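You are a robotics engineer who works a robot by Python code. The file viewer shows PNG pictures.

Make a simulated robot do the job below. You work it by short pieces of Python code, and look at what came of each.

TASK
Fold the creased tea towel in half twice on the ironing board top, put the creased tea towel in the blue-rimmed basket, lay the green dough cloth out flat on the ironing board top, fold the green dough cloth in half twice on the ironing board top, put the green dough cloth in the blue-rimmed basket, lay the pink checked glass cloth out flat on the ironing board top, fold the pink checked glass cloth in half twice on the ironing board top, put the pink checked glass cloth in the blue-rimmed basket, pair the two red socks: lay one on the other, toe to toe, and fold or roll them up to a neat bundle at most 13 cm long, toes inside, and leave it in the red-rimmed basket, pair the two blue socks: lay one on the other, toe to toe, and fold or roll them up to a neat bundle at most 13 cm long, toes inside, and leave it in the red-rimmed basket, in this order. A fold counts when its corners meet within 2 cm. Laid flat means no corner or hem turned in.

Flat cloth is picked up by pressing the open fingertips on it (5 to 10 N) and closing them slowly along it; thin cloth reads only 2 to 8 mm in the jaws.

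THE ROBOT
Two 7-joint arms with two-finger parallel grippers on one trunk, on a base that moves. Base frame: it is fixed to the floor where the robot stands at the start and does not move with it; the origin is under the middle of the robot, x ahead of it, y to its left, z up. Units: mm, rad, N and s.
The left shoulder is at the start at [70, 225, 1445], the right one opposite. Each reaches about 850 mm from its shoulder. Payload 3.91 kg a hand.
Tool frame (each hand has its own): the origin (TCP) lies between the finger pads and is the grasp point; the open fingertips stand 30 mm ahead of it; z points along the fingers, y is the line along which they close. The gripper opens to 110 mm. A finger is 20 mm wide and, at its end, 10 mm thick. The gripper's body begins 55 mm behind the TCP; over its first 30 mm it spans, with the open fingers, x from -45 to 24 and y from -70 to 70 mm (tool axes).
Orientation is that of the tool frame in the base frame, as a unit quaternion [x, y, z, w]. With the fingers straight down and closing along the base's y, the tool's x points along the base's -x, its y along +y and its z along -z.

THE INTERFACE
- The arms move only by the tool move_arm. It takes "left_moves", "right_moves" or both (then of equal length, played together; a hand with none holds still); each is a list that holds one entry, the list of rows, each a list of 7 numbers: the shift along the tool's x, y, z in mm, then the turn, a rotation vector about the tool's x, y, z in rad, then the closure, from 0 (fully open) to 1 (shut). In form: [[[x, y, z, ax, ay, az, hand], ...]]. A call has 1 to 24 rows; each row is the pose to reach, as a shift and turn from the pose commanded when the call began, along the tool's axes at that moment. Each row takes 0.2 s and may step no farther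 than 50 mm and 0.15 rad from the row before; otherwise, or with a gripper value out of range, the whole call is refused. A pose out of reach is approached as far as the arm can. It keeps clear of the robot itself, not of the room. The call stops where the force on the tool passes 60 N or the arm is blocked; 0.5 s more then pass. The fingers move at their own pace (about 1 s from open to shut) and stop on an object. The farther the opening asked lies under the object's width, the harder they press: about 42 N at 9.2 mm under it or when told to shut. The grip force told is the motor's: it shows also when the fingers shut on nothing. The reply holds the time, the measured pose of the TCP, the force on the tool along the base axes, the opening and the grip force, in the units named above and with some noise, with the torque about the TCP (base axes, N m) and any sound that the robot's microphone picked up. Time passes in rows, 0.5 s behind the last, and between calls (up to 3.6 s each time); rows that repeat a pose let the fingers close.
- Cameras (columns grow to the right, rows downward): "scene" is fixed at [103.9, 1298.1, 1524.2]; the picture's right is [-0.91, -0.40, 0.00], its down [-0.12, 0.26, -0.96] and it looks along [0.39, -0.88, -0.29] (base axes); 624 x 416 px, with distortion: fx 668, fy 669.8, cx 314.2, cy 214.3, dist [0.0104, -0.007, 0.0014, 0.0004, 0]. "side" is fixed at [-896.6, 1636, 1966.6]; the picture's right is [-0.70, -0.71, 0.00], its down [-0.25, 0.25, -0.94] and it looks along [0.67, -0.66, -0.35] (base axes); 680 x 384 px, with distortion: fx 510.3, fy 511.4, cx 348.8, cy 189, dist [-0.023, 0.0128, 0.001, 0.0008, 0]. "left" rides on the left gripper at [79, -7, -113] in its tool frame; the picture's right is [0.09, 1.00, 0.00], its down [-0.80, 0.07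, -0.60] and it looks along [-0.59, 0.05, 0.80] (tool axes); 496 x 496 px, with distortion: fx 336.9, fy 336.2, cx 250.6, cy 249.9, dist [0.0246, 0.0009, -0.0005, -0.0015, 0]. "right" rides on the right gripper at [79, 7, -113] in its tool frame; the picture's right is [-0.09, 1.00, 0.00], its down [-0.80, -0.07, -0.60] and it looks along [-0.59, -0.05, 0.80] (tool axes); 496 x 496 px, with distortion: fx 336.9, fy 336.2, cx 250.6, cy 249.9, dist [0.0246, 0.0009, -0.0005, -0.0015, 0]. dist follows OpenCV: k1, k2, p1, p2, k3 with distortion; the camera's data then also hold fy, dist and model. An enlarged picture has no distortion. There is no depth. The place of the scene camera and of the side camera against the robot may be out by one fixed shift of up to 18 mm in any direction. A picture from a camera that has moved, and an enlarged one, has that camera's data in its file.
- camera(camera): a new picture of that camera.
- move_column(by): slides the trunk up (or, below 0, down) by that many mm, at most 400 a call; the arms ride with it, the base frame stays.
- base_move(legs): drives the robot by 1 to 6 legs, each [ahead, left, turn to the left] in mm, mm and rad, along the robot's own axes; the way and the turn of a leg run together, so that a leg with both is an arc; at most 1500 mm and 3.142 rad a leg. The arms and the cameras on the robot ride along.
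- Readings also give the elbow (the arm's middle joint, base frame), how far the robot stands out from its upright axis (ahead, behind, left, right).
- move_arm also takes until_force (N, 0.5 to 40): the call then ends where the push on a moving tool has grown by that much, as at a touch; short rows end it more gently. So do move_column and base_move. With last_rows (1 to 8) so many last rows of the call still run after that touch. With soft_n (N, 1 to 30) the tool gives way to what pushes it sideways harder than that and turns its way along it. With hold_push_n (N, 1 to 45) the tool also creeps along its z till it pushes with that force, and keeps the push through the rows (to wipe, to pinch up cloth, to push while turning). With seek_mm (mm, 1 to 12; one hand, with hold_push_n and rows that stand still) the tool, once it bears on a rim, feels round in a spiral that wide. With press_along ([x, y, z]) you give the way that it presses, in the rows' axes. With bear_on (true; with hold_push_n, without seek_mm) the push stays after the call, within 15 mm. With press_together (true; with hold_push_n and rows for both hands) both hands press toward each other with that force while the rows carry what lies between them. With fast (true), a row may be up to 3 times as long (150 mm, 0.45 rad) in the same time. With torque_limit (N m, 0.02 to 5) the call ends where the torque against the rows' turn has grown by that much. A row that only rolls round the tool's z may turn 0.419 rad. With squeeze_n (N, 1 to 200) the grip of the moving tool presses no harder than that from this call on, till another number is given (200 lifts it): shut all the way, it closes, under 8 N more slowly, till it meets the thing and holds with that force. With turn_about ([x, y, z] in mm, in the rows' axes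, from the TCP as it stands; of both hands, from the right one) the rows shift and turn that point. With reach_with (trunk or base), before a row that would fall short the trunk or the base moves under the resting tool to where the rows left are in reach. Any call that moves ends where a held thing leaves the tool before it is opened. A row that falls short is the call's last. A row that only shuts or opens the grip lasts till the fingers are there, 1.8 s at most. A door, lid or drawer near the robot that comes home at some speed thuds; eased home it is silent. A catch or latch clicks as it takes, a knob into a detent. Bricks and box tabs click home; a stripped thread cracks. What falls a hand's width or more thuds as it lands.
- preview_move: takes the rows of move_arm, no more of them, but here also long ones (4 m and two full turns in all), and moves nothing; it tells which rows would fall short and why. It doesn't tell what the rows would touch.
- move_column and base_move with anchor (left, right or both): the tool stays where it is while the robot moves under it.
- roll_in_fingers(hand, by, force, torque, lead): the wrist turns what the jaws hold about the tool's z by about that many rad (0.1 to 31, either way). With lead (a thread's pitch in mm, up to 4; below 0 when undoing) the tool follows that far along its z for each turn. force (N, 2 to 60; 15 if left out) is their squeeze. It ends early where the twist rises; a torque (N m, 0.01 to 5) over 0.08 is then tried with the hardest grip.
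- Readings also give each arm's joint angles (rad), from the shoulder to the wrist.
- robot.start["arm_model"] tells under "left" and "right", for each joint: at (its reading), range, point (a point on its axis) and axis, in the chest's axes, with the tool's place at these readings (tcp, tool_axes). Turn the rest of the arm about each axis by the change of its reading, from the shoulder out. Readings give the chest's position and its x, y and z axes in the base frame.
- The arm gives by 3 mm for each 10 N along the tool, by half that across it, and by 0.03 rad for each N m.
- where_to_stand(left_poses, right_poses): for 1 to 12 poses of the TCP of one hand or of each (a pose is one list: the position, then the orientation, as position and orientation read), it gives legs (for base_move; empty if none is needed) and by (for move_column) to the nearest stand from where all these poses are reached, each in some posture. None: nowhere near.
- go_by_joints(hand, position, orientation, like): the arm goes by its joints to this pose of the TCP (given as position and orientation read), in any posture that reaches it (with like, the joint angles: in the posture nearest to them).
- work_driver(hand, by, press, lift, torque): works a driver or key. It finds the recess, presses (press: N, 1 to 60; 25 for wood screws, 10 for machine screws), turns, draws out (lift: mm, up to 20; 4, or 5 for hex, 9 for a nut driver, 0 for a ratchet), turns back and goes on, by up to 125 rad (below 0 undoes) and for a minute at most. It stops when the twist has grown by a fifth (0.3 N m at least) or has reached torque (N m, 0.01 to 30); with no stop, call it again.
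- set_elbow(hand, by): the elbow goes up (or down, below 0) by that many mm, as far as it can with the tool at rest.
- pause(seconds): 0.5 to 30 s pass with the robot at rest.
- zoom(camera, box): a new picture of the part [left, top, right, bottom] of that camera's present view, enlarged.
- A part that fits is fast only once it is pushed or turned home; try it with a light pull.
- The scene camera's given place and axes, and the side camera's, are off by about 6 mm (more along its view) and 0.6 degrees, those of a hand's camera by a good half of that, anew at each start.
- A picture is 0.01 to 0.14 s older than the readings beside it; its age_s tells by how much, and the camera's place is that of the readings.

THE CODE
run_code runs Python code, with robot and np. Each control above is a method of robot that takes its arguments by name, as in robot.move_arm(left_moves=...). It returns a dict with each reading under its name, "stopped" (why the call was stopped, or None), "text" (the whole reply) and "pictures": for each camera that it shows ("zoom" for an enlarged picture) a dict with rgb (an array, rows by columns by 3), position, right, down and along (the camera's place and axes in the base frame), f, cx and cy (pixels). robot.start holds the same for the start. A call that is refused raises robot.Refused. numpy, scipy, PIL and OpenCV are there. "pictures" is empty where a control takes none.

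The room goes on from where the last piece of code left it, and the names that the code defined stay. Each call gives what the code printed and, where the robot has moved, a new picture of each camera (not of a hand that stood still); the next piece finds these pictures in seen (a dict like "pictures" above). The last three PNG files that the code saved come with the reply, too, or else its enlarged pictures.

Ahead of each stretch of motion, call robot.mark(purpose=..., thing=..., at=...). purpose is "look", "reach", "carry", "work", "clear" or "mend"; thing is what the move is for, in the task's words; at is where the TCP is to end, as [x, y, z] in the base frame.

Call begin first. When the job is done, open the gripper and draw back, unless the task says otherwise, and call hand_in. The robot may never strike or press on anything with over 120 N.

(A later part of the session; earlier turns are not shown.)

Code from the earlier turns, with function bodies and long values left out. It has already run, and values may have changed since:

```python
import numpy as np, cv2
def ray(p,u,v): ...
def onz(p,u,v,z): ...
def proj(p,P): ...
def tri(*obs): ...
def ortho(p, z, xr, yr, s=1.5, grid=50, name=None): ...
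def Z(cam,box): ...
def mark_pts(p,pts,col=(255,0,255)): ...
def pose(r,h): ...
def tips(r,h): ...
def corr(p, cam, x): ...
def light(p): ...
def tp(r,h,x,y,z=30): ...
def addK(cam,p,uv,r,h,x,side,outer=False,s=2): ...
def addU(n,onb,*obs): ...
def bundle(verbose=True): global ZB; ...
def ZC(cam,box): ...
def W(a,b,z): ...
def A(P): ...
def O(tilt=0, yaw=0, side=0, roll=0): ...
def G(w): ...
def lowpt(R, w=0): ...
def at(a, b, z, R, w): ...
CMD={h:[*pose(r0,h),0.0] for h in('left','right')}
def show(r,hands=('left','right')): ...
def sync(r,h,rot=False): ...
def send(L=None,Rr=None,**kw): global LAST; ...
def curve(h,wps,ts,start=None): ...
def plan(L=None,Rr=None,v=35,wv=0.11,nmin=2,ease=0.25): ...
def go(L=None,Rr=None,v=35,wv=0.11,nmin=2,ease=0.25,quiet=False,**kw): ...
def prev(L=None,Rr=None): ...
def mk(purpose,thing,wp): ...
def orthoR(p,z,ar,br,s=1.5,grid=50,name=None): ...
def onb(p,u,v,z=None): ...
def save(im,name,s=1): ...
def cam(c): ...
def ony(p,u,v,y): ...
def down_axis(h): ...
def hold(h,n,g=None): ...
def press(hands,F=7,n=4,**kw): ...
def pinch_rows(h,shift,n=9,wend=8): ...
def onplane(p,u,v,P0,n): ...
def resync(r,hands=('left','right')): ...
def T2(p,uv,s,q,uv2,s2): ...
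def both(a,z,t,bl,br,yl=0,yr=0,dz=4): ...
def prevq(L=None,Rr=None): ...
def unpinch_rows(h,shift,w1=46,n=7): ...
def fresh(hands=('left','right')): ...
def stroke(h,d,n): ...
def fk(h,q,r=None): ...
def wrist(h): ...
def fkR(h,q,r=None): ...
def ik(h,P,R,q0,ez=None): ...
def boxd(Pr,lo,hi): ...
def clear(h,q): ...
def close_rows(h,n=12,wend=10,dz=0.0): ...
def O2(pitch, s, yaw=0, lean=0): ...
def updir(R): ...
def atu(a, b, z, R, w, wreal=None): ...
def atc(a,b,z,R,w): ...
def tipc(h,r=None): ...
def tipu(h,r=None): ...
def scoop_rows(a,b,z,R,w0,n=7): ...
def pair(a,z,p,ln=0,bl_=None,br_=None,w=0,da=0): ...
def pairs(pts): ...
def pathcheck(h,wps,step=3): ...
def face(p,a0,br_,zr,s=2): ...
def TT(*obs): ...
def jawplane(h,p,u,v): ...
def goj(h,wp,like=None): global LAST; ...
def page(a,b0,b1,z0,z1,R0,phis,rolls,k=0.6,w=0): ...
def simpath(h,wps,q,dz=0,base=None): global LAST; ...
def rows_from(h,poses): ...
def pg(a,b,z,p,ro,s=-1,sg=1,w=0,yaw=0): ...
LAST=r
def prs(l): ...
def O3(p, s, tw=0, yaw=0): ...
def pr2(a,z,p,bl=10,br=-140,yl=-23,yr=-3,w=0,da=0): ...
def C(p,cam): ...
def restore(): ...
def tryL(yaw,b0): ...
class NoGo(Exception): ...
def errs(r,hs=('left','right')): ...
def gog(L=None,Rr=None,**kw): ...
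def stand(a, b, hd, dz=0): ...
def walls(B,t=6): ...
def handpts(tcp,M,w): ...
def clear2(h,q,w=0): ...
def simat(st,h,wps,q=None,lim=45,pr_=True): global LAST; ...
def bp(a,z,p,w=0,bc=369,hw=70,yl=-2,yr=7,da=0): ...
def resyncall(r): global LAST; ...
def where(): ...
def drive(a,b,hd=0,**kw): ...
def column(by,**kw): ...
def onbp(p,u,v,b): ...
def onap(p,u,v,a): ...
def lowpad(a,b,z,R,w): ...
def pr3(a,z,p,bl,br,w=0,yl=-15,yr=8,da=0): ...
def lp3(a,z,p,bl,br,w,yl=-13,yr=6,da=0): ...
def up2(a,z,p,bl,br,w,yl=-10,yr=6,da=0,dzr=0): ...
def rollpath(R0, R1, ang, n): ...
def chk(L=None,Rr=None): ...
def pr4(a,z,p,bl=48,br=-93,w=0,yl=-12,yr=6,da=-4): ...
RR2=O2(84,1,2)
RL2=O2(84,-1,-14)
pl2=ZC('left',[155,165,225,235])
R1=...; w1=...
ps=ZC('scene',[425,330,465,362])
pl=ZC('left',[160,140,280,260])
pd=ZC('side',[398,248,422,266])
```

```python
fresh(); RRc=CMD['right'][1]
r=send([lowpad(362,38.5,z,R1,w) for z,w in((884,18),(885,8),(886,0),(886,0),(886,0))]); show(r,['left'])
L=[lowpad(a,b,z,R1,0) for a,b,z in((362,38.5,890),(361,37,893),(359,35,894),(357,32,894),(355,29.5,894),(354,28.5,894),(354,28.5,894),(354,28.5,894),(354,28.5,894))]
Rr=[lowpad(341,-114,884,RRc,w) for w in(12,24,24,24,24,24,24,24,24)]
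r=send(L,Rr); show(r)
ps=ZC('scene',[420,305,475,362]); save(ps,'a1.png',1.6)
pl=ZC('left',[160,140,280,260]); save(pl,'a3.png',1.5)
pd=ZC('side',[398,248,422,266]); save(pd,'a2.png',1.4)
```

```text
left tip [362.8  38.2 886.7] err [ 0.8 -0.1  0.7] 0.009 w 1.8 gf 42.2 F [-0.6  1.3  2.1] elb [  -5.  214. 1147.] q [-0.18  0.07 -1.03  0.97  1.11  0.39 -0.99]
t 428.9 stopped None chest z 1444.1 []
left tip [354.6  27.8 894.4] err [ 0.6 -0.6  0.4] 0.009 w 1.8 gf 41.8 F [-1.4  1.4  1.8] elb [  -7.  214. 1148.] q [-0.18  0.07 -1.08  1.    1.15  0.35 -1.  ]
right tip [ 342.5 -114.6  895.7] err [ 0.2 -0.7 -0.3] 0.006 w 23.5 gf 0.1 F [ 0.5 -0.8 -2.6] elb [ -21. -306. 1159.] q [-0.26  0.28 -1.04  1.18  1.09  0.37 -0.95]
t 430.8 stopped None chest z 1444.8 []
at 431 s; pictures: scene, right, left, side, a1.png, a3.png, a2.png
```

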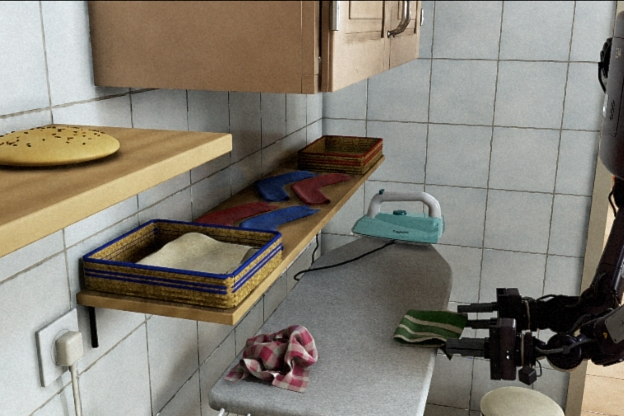

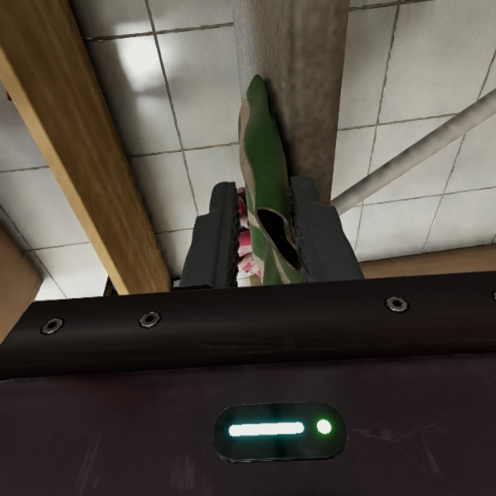

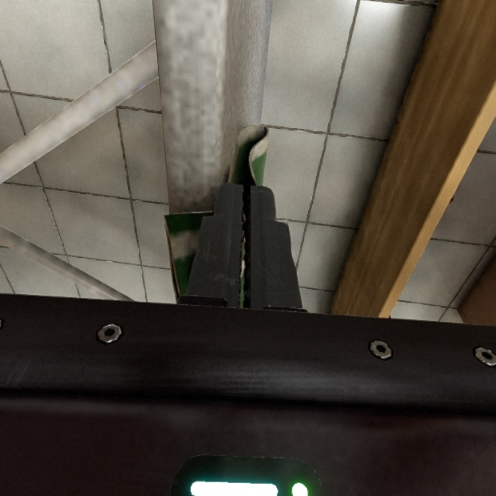

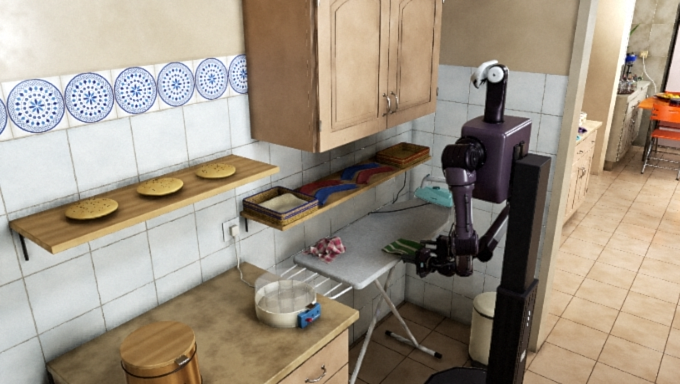

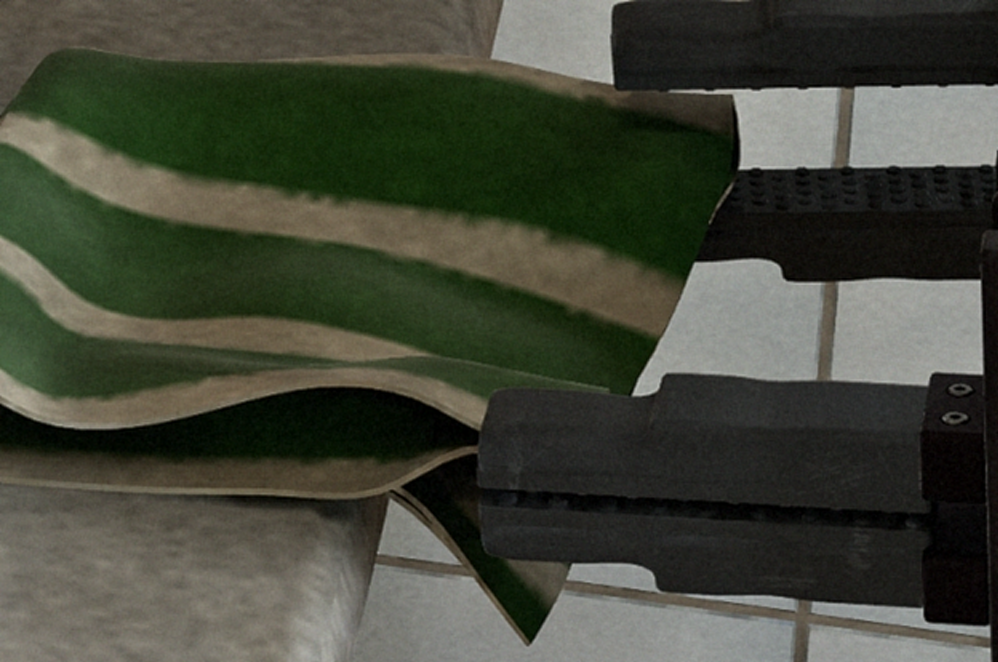

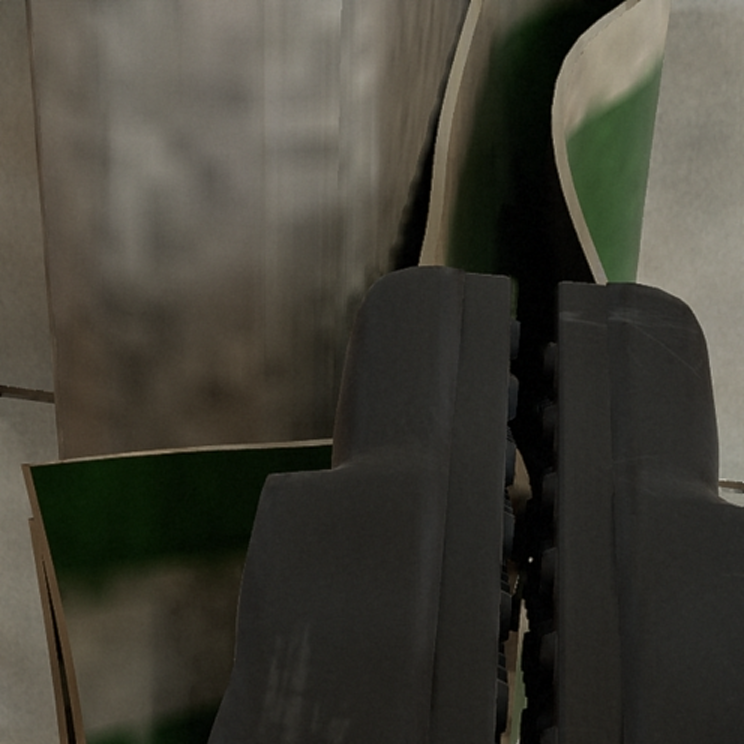

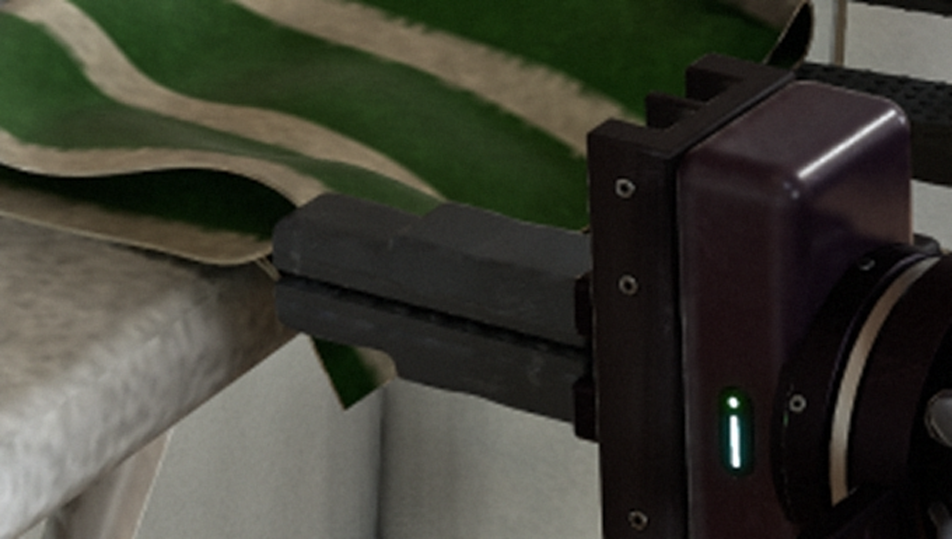

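```python
print(TT((ps,528/1.6,645/1.6),(pl,24/1.5,466/1.5),(pd,344/1.4,409/1.4)))
fresh()
L=[lowpad(a,b,z,R1,w) for a,b,z,w in((354,28.5,892,8),(354,28.5,892,20),(354,30,891,20),(354,37,890,24),(354,44,886,34),(356,46,872,48),(360,44,856,60),(364,36,844,64),(364,22,843,64),(364,14,843,64))]
Rr=[lowpad(341,-114,884,RRc,w) for w in(12,0,0,0,0,0,0,0,0,0)]
chk(L,Rr); r=send(L,Rr); show(r)
ps=ZC('scene',[420,325,475,372]); save(ps,'a1.png',1.6)
pl=ZC('left',[160,120,310,270]); save(pl,'a3.png',1.5)
```

```text
(array([344.2,  23.8, 860.3]), [0.8, 0.8, 0.9])
left tip [367.1  14.1 874.6] err [-0.2  0.4 -0.3] 0.007 w 63.8 gf 0.1 F [-0.3  2.   1.3] elb [  10.  177. 1148.] q [-0.13 -0.06 -1.01  0.78  1.13  0.44 -0.94]
right tip [ 341.  -114.5  884.3] err [-0.  -0.5  0.3] 0.007 w 4.0 gf 42.5 F [ 0.7 -1.4 -1.1] elb [ -20. -295. 1156.] q [-0.25  0.25 -1.03  1.11  1.09  0.4  -0.92]
t 433.2 stopped None chest z 1444.8 []
at 433 s; pictures: scene, right, left, side, a1.png, a3.png
```

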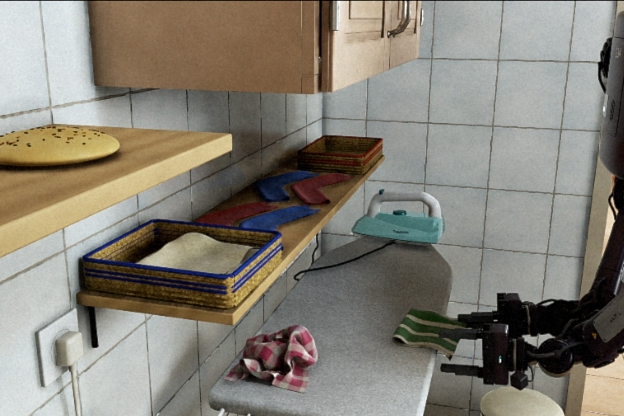

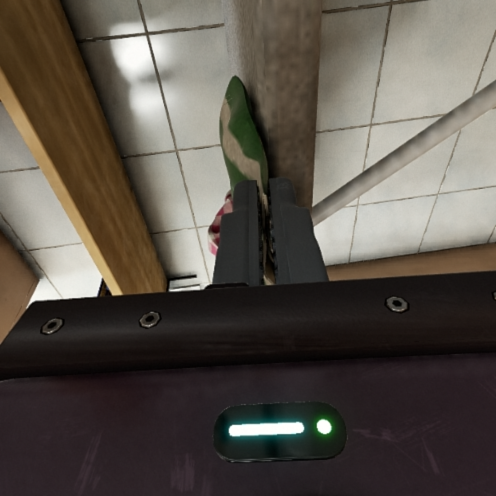

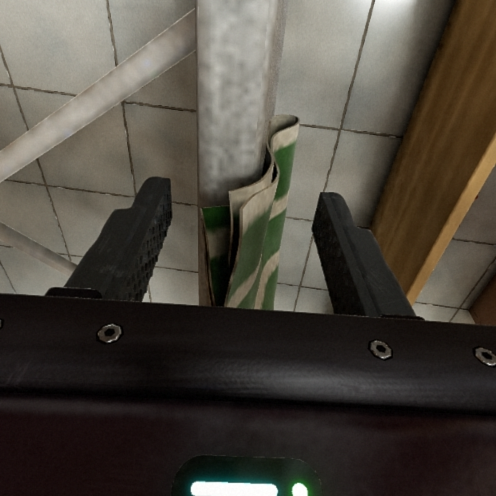

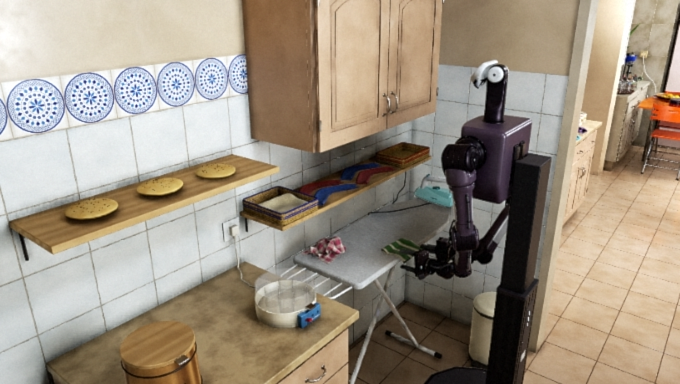

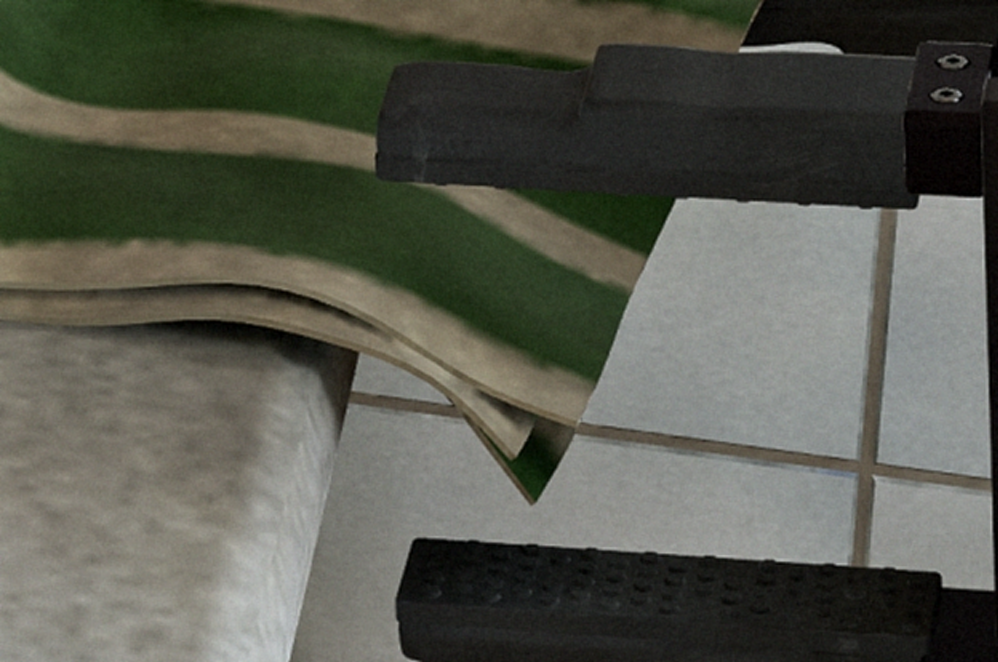

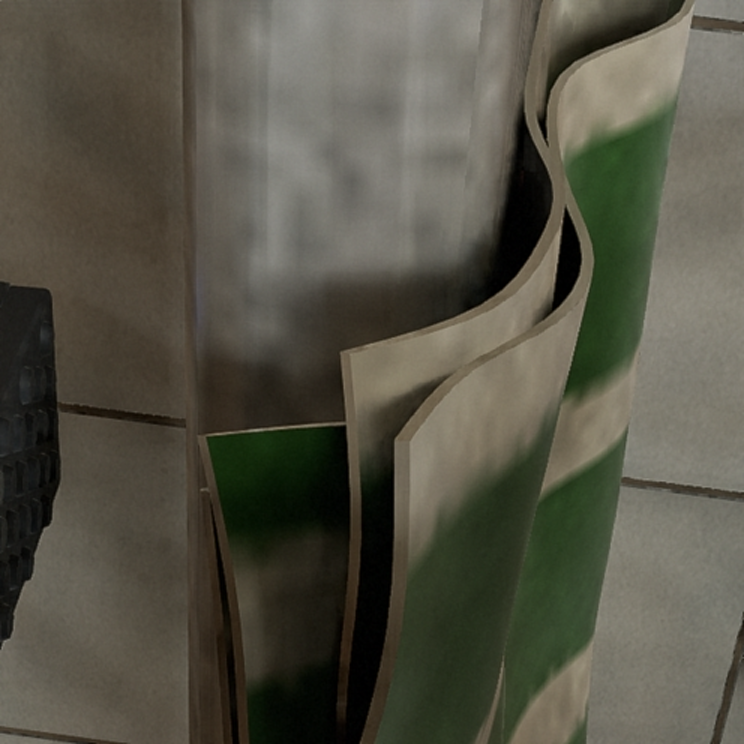

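```python
print(TT((ps,534/1.6,504/1.6),(pl,202/1.5,436/1.5)),TT((ps,514/1.6,459/1.6),(pl,343/1.5,352/1.5)),TT((ps,578/1.6,427/1.6),(pl,400/1.5,440/1.5)))
L=[lowpad(a,b,z,R1,w) for a,b,z,w in((364,12,852,58),(364,13,860,52),(361,15,867,46),(358.5,17,874,38),(357,18,880,32),(356.5,18,883,28))]
chk(L); r=send(L); show(r,['left'])
ps=ZC('scene',[428,330,468,362]); save(ps,'a1.png',1.6)
pl=ZC('left',[185,160,275,250]); save(pl,'a3.png',1.5)
```

```text
(array([344.6,  24.7, 860.3]), [0.5, 0.5]) (array([347.4,  32.1, 870.7]), [0.4, 0.4]) (array([338.9,  30.4, 876.2]), [0.5, 0.5])
left tip [358.   18.3 896.9] err [ 0.1  0.5 -0.1] 0.008 w 27.7 gf 0.0 F [-0.9  2.1  1.8] elb [  -6.  208. 1148.] q [-0.18  0.04 -1.08  0.99  1.14  0.35 -1.01]
t 434.6 stopped None chest z 1444.8 []
at 435 s; pictures: scene, left, side, a1.png, a3.png
```

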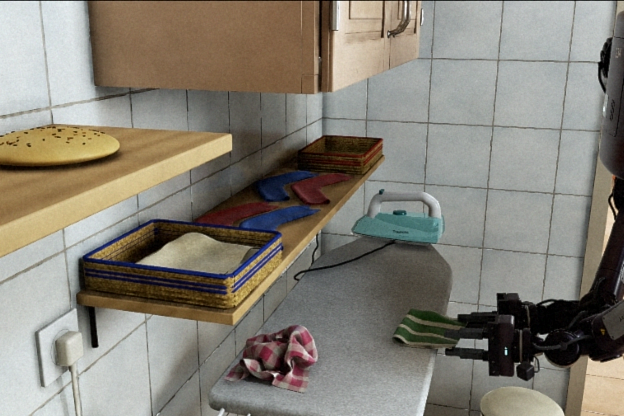

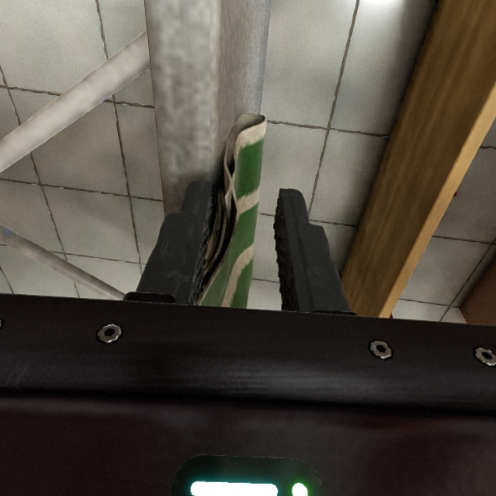

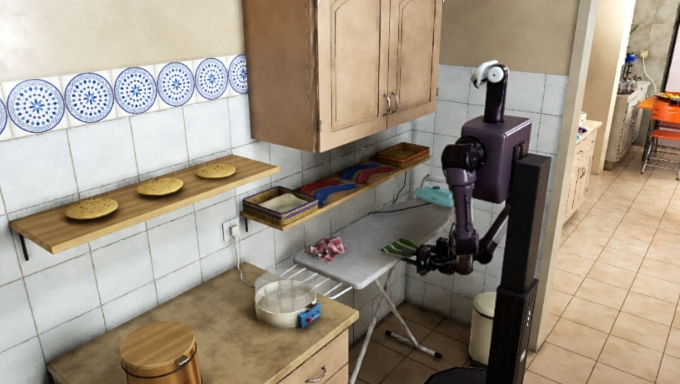

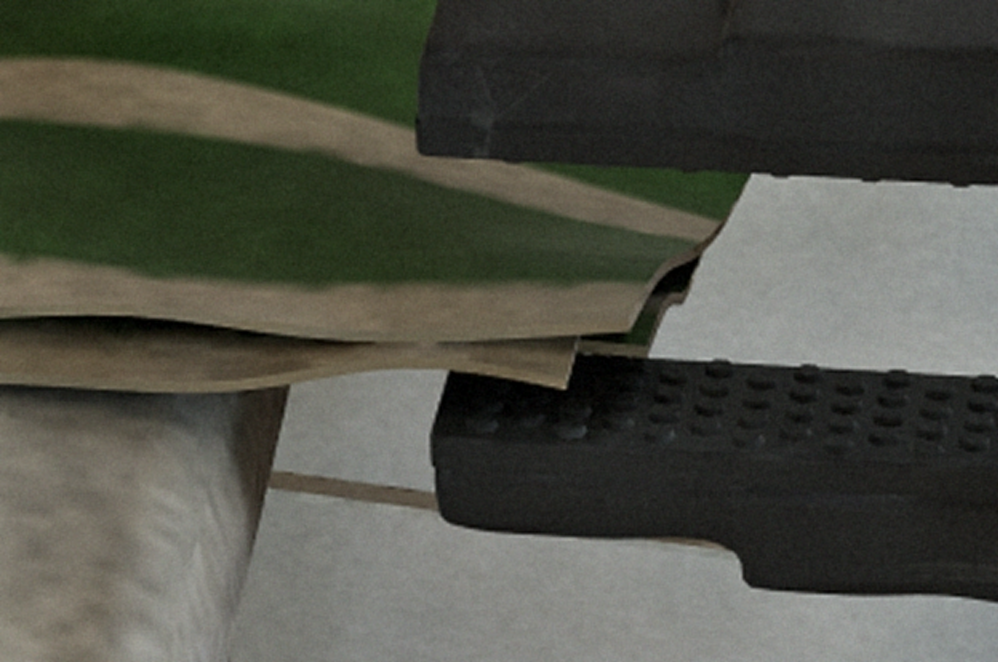

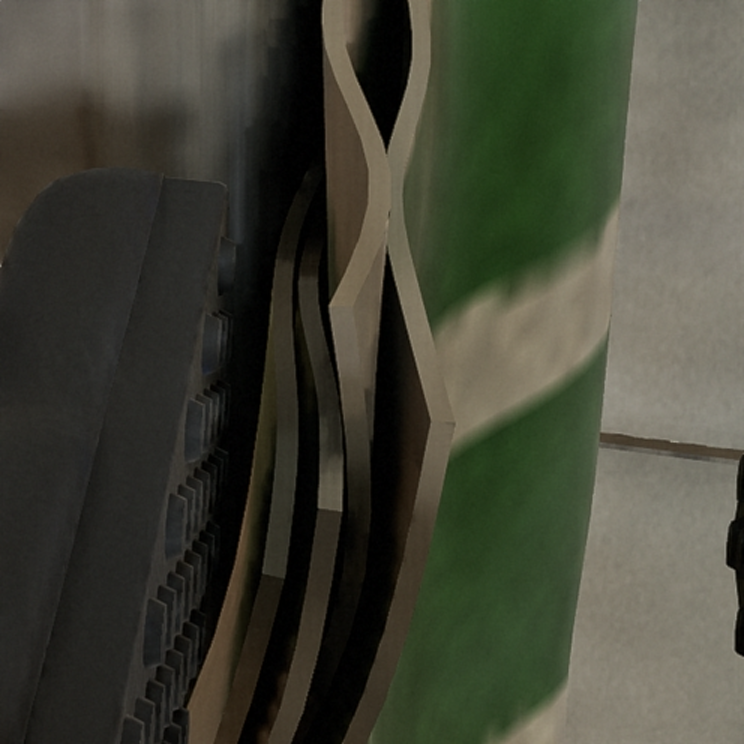

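```python
X=[TT((ps,629/1.6,332/1.6),(pl,443/1.5,424/1.5)),TT((ps,567/1.6,387/1.6),(pl,340/1.5,305/1.5)),TT((ps,649/1.6,347/1.6),(pl,330/1.5,511/1.5)),TT((ps,648/1.6,356/1.6),(pl,273/1.5,575/1.5))]
for x in X: print(x)
X=np.array([x[0][:2] for x in X]); print(np.linalg.norm(X[:,None]-X[None],axis=2).round(1))
```

```text
(array([337.9,  28.5, 896.4]), [1.1, 1.1])
(array([343.4,  30.8, 890.7]), [0.8, 0.8])
(array([336.3,  23.5, 891.9]), [0.5, 0.5])
(array([336.5,  19.2, 889. ]), [0.7, 0.7])
[[ 0.   6.   5.2  9.4]
 [ 6.   0.  10.2 13.5]
 [ 5.2 10.2  0.   4.3]
 [ 9.4 13.5  4.3  0. ]]
at 435 s; pictures: none, as the robot has not moved
```

```python
p=ZC('scene',[360,280,480,380]); save(p,'s1.png',1)
```

```text
at 435 s; pictures: s1.png
```

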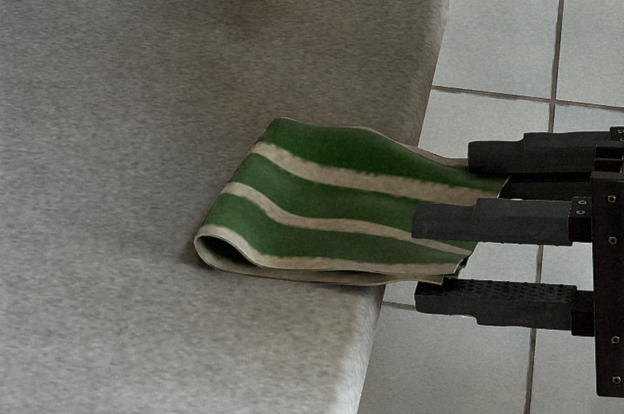

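```python
print({h:(np.round(A(tipc(LAST,h)) if False else A(pose(LAST,h)[0]),1),LAST[h]['opening'] if h in LAST and 'opening' in LAST[h] else None) for h in ('left','right')})
R1=O2(84,-1,-2)
rows=[lowpad(356.5,18,883,R1,w) for w in (20,10,0,0,0)]
mk('reach','green dough cloth',rows[-1])
r=send(rows,None); show(r,['left','right'])
p=ZC('scene',[380,290,480,370]); save(p,'s1.png',1)
```

```text
{'left': (array([328.2,  19.5, 900. ]), None), 'right': (array([ 311.5, -117.2,  887.6]), None)}
left tip [356.   17.8 883.2] err [-0.5 -0.1  0.2] 0.008 w 4.0 gf 41.6 F [-0.8  1.4  2.9] elb [  -2.  193. 1148.] q [-0.17 -0.   -1.04  0.89  1.14  0.4  -0.97]
right tip [ 341.1 -114.2  884.4] err [ 0.1 -0.2  0.4] 0.007 w 4.0 gf 42.1 F [ 0.4 -1.5 -1.1] elb [ -20. -295. 1156.] q [-0.25  0.25 -1.03  1.11  1.09  0.4  -0.92]
t 436.1 stopped None chest z 1444.8 []
at 436 s; pictures: scene, left, side, s1.png
```

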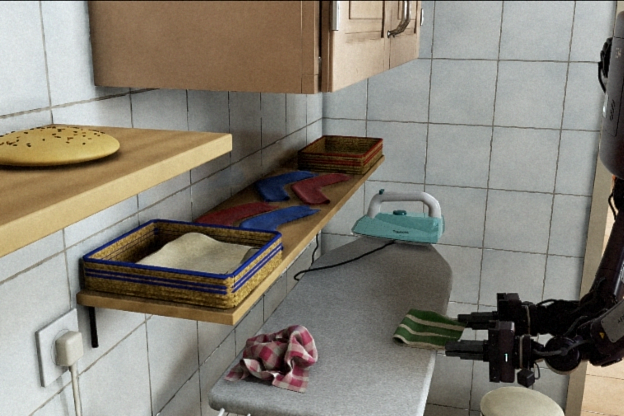

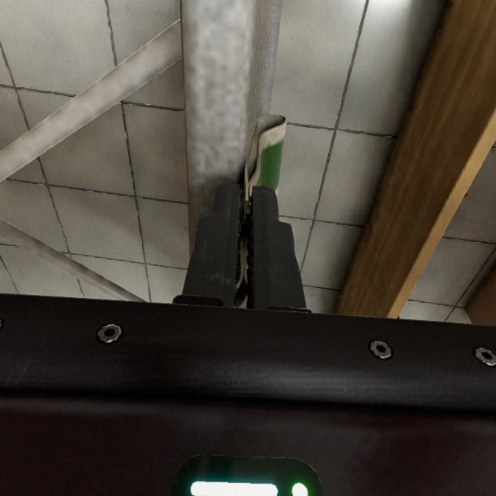

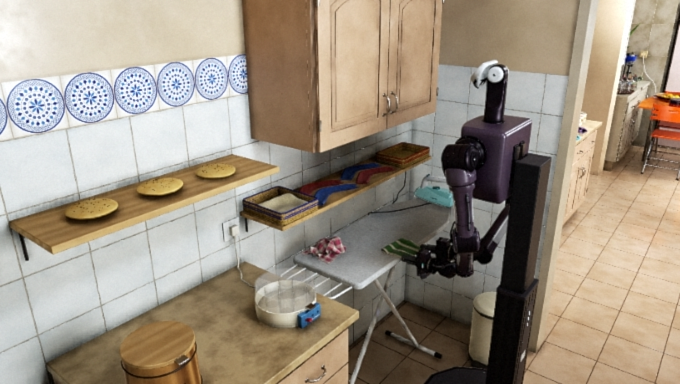

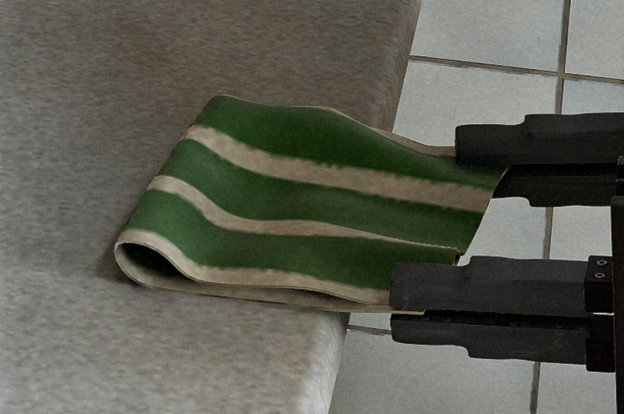

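```python
def gp(a,z,p,w=0,bl=18,br=-114,da=-13,yl=-2,yr=6): return atc(a,bl,z,O3(p,-1,yl),w),atc(a+da,br,z,O3(p,1,yr),w)
path=[gp(362,900,84),gp(385,935,78),gp(428,990,62),gp(478,1022,44),gp(500,968,40),gp(470,932,50),gp(432,906,64),gp(394,894,76)]
L,Rr=prs(path)
try:
    chk(L,Rr); print('ok')
except NoGo as e: print(e)
```

```text
ok
at 436 s; pictures: scene, side
```

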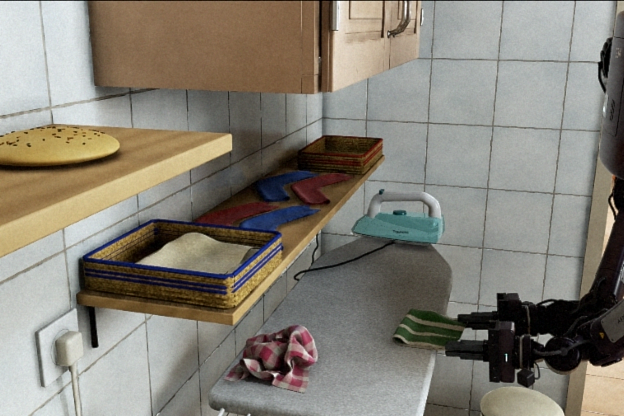

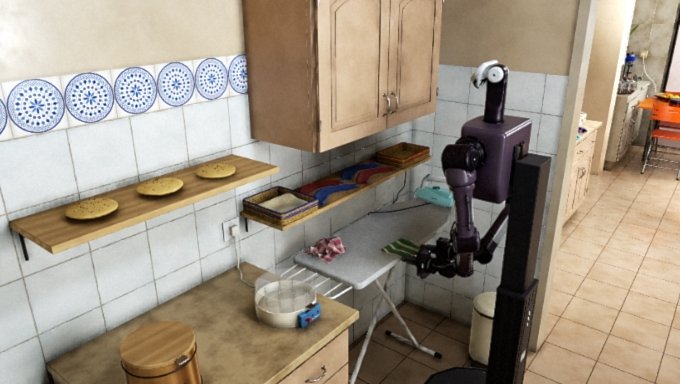

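```python
mk('work','green dough cloth',L[-1])
r=gog(L,Rr,v=28,wv=0.11)
p=ZC('scene',[360,280,480,380]); save(p,'s1.png',1)
p2=ZC('side',[360,212,440,272]); save(p2,'s2.png',1)
```

```text
left tip [393.9  17.8 894. ] err [-0.1 -0.   0. ] 0.008 w 4.0 gf 42.2 F [-1.2  0.8  1.3] elb [  -5.  224. 1148.] q [-0.18  0.1  -0.98  1.18  0.94  0.18 -1.16]
right tip [ 381.  -113.5  894.2] err [0.  0.3 0.2] 0.008 w 4.0 gf 41.9 F [-0.2 -1.2 -2.1] elb [  -5. -329. 1162.] q [-0.21  0.36 -1.03  1.34  0.93  0.14 -1.01]
t 440.4 stopped None chest z 1444.8 []
at 441 s; pictures: scene, right, left, side, s1.png, s2.png
```

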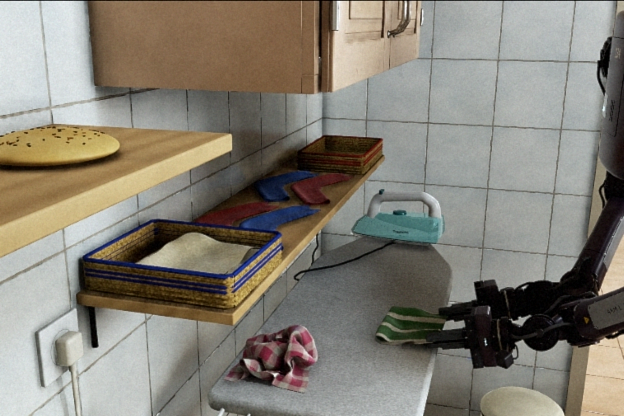

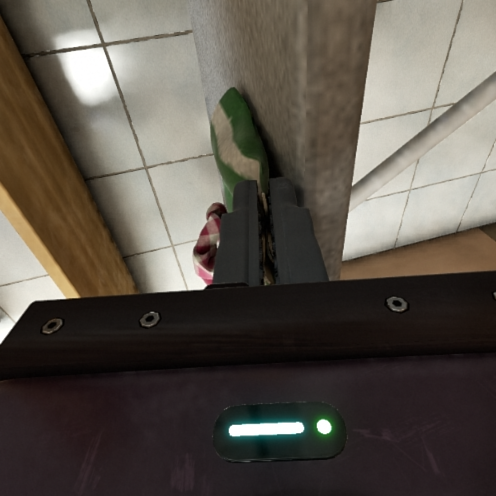

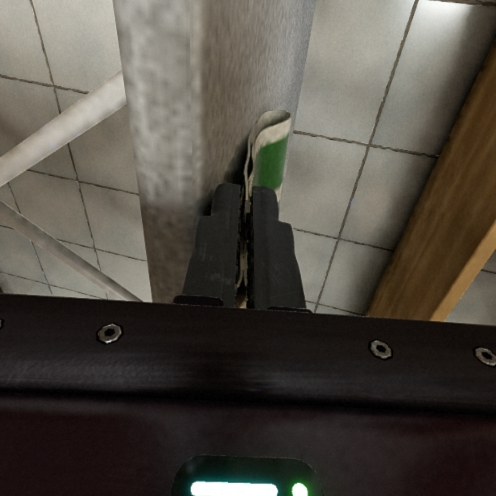

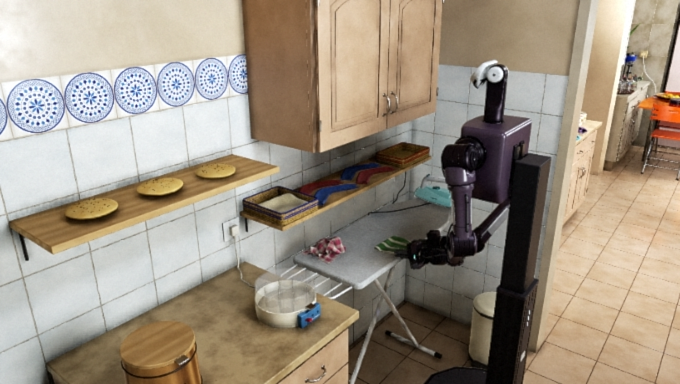

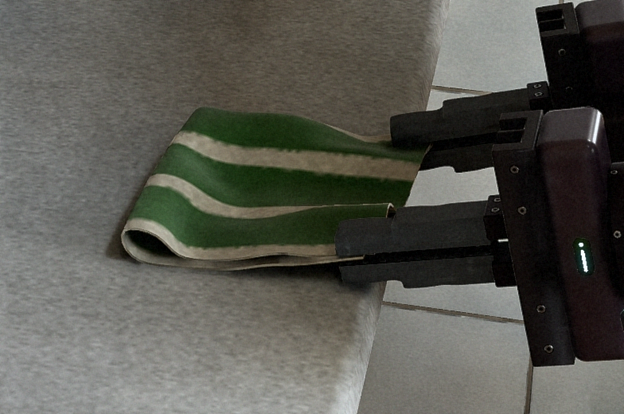

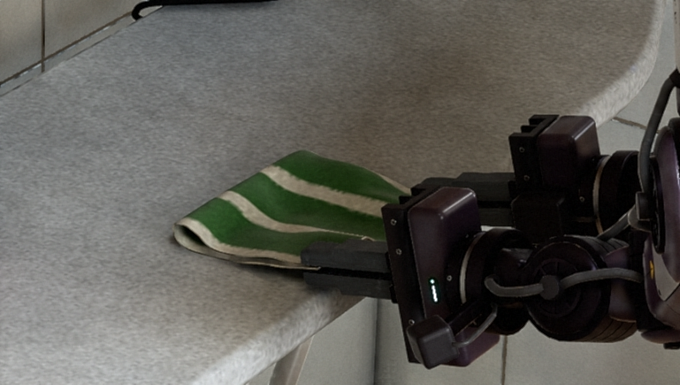

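```python
RLx=CMD['left'][1]; RRx=CMD['right'][1]
l0=[lowpad(394,18,892.5,RLx,w) for w in (12,24,24)]
l1=[lowpad(392,30,892.5,RLx,26),lowpad(388,44,892.5,RLx,26),lowpad(378,56,893,RLx,28),lowpad(358,60,893,RLx,30)]
mk('clear','green dough cloth',l1[-1])
chk(l0+l1,None)
r=send(l0+l1,None); show(r,['left','right'])
p=ZC('scene',[380,290,470,370]); save(p,'s1.png',1)
```

```text
left tip [361.4  60.2 908.3] err [-0.2  0.4  0.6] 0.01 w 29.9 gf 0.1 F [-1.1  1.   1.2] elb [ -33.  269. 1159.] q [-0.28  0.25 -0.99  1.36  0.97  0.17 -1.16]
right tip [ 381.5 -113.5  894.3] err [0.5 0.3 0.3] 0.006 w 4.0 gf 41.8 F [-1.  -1.1 -1.7] elb [  -5. -329. 1162.] q [-0.2   0.36 -1.03  1.34  0.93  0.14 -1.01]
t 442.9 stopped None chest z 1444.8 []
at 443 s; pictures: scene, left, side, s1.png
```

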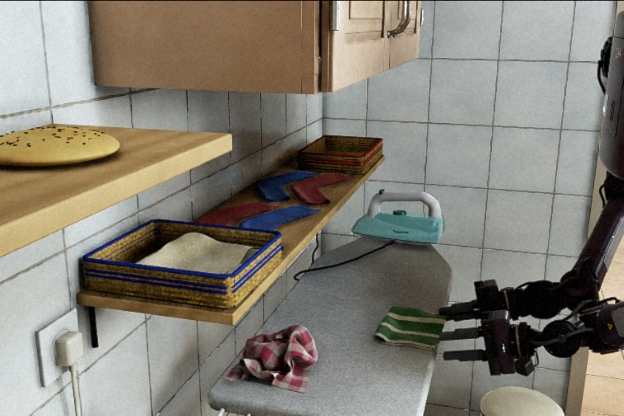

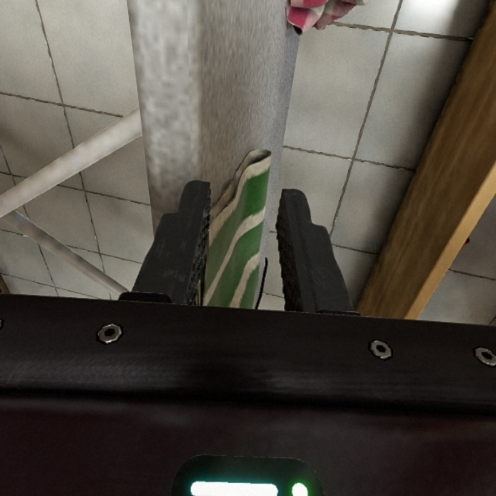

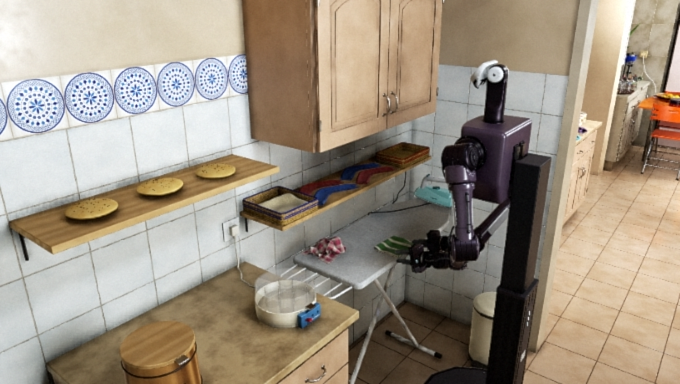

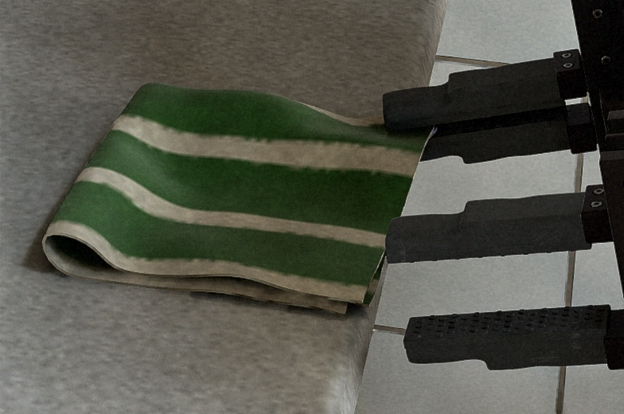

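```python
r0=[lowpad(381,-114,892.5,RRx,w) for w in (14,28,40,40)]
r1=[lowpad(379,-123,892,RRx,40),lowpad(374,-134,891.5,RRx,40),lowpad(366,-146,891.5,RRx,40),lowpad(356,-156,891,RRx,40)]
mk('clear','green dough cloth',r1[-1])
chk(None,r0+r1)
r=send(None,r0+r1); show(r,['left','right'])
p=ZC('scene',[380,290,470,370]); save(p,'s1.png',1)
p2=ZC('side',[365,222,425,262]); save(p2,'s2.png',1)
```

```text
left tip [361.5  59.9 908.2] err [-0.2  0.1  0.5] 0.01 w 29.9 gf 0.1 F [-0.5 -0.4  0.8] elb [ -33.  269. 1159.] q [-0.28  0.25 -0.99  1.36  0.97  0.17 -1.16]
right tip [ 360.9 -155.1  910.9] err [0.1 0.7 0.4] 0.008 w 39.8 gf 0.0 F [-0.1 -0.6 -2.2] elb [ -21. -369. 1182.] q [-0.28  0.5  -1.01  1.48  0.95  0.14 -0.99]
t 445.7 stopped None chest z 1444.8 []
at 446 s; pictures: scene, right, side, s1.png, s2.png
```

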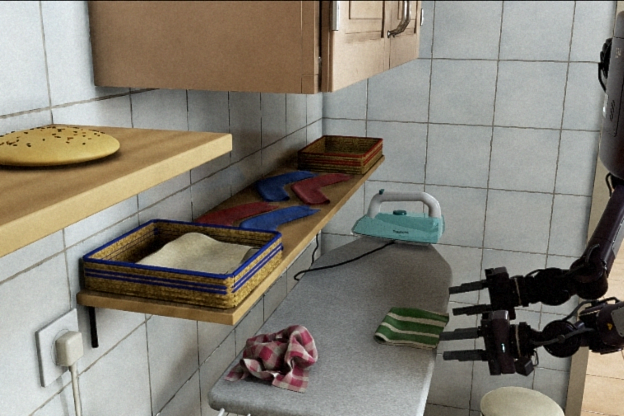

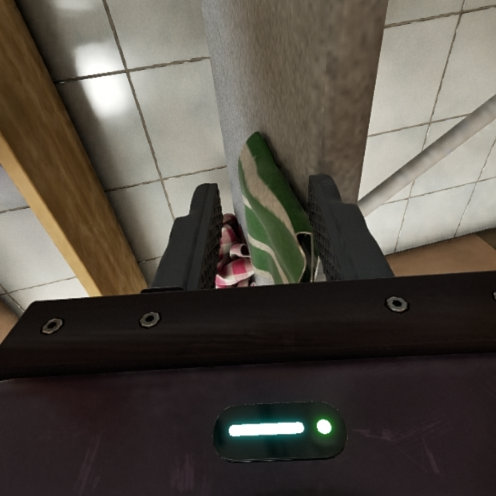

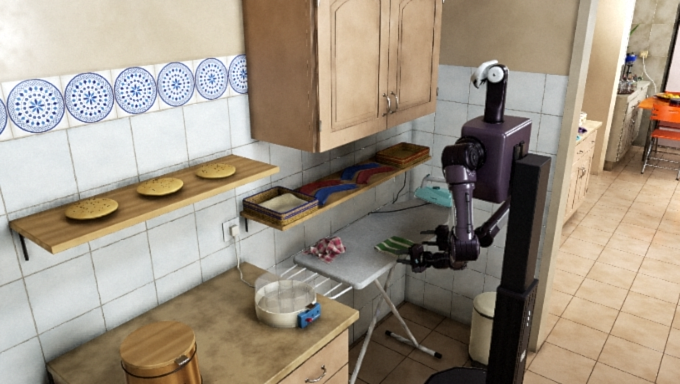

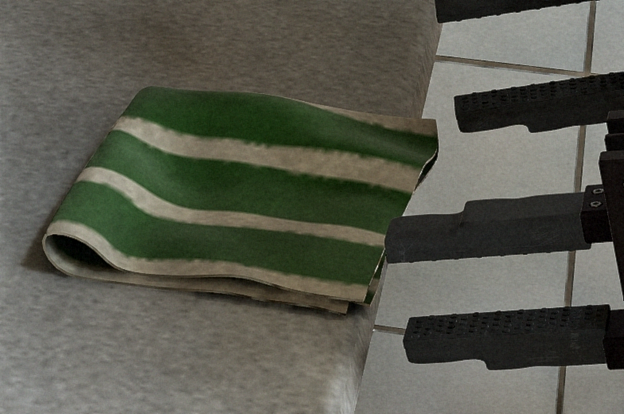

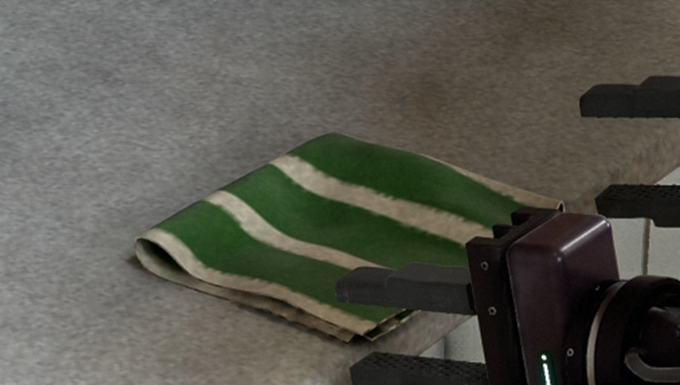

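```python
p=ZC('scene',[415,330,445,355]); save(p,'s1.png',1)
p2=ZC('side',[388,250,408,262]); save(p2,'s2.png',1)
print(p['rgb'].shape,p2['rgb'].shape)
```

```text
(414, 624, 3) (385, 680, 3)
at 446 s; pictures: s1.png, s2.png
```

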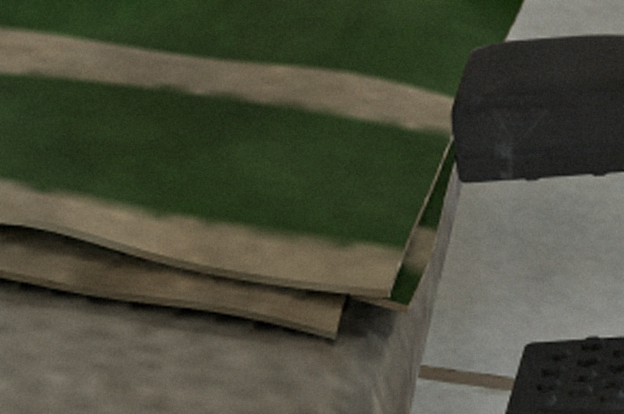

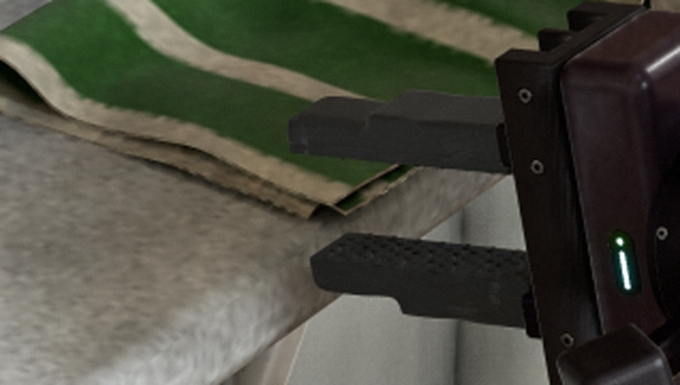

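```python
c1=TT((p,391,295),(p2,331,206)); c2=TT((p,407,307),(p2,346,214)); c3=TT((p,336,338),(p2,308,218))
print(c1,c2,c3)
for u,v,z in((391,295,886),(407,307,884),(336,338,881)): print(onb(p,u,v,z))
pl=ZC('left',[150,200,290,340]); save(pl,'s1.png',1)
```

```text
(array([375.5,  27.2, 884.1]), [0.2, 0.2]) (array([373.8,  21.5, 879.7]), [0.2, 0.2]) (array([382.2,  28.6, 878.2]), [0.3, 0.3])
[375.3  30.5 886. ]
[373.3  29.3 884. ]
[381.7  34.7 881. ]
at 446 s; pictures: s1.png
```

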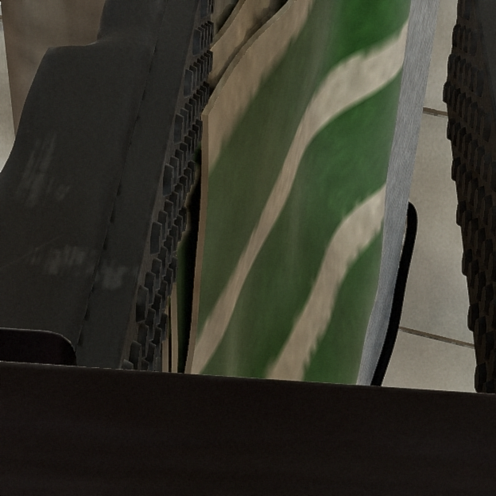

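```python
p=ZC('scene',[430,305,460,330]); save(p,'s1.png',1)
p2=ZC('side',[405,236,425,248]); save(p2,'s2.png',1)
pr_=ZC('right',[230,170,360,300]); save(pr_,'s3.png',1)
```

```text
at 446 s; pictures: s1.png, s2.png, s3.png
```

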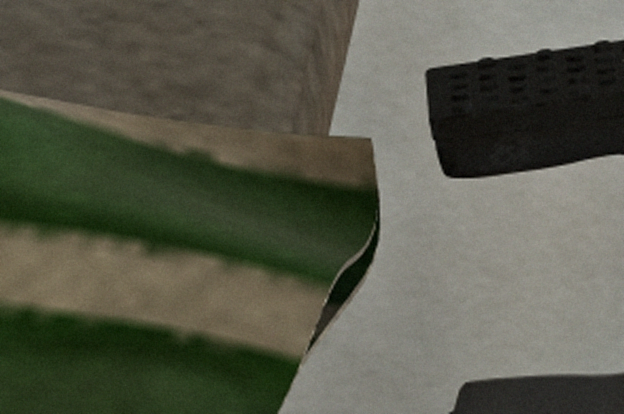

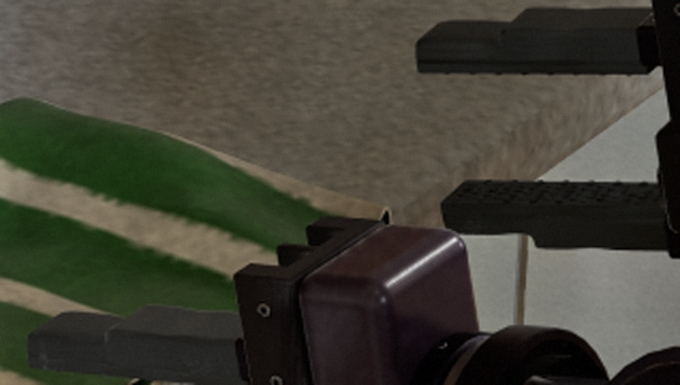

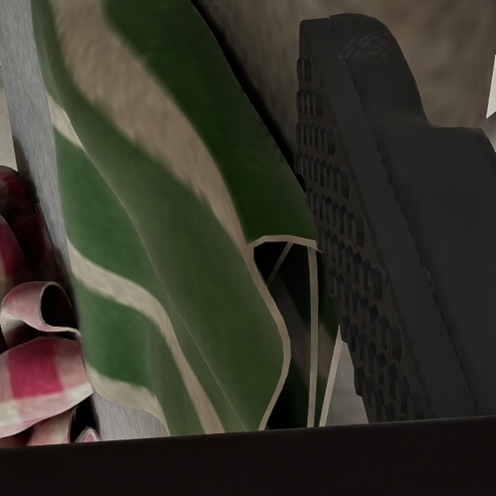

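```python
print(TT((p,371,139),(p2,387,209),(pr_,254,243)))
print(TT((p,371,139),(pr_,254,243)))
print(TT((p,375,225),(pr_,289,350)))
print(onb(pr_,318,245,881), onb(pr_,325,425,880.5))
```

```text
(array([ 361.6, -128.3,  894.2]), [0.3, 0.8, 0.7])
(array([ 361.9, -128.1,  894.5]), [0.3, 0.3])
(array([ 359.3, -107.9,  890.3]), [0.0, 0.0])
[ 371.4 -116.2  881. ] [366.5 -79.6 880.5]
at 446 s; pictures: none, as the robot has not moved
```

```python
RRc=O2(84,1,6)
path=[lowpad(358,-148,874,RRc,40),lowpad(366,-128,868,RRc,40),lowpad(368,-116,872,RRc,40),lowpad(368.5,-116,880,RRc,36)]
mk('reach','green dough cloth',path[-1])
r=gog(None,path,v=14,wv=0.08)
pr_=ZC('right',[150,120,350,320]); save(pr_,'s3.png',1)
p=ZC('scene',[420,295,470,340]); save(p,'s1.png',1)
```

```text
right tip [ 370.5 -114.5  897.9] err [ 0.1  1.4 -0. ] 0.002 w 35.9 gf 0.1 F [-1.3 -1.8 -1.6] elb [ -10. -304. 1156.] q [-0.22  0.28 -1.01  1.18  1.03  0.35 -0.97]
t 447.5 stopped None chest z 1444.8 []
at 448 s; pictures: scene, right, side, s3.png, s1.png
```

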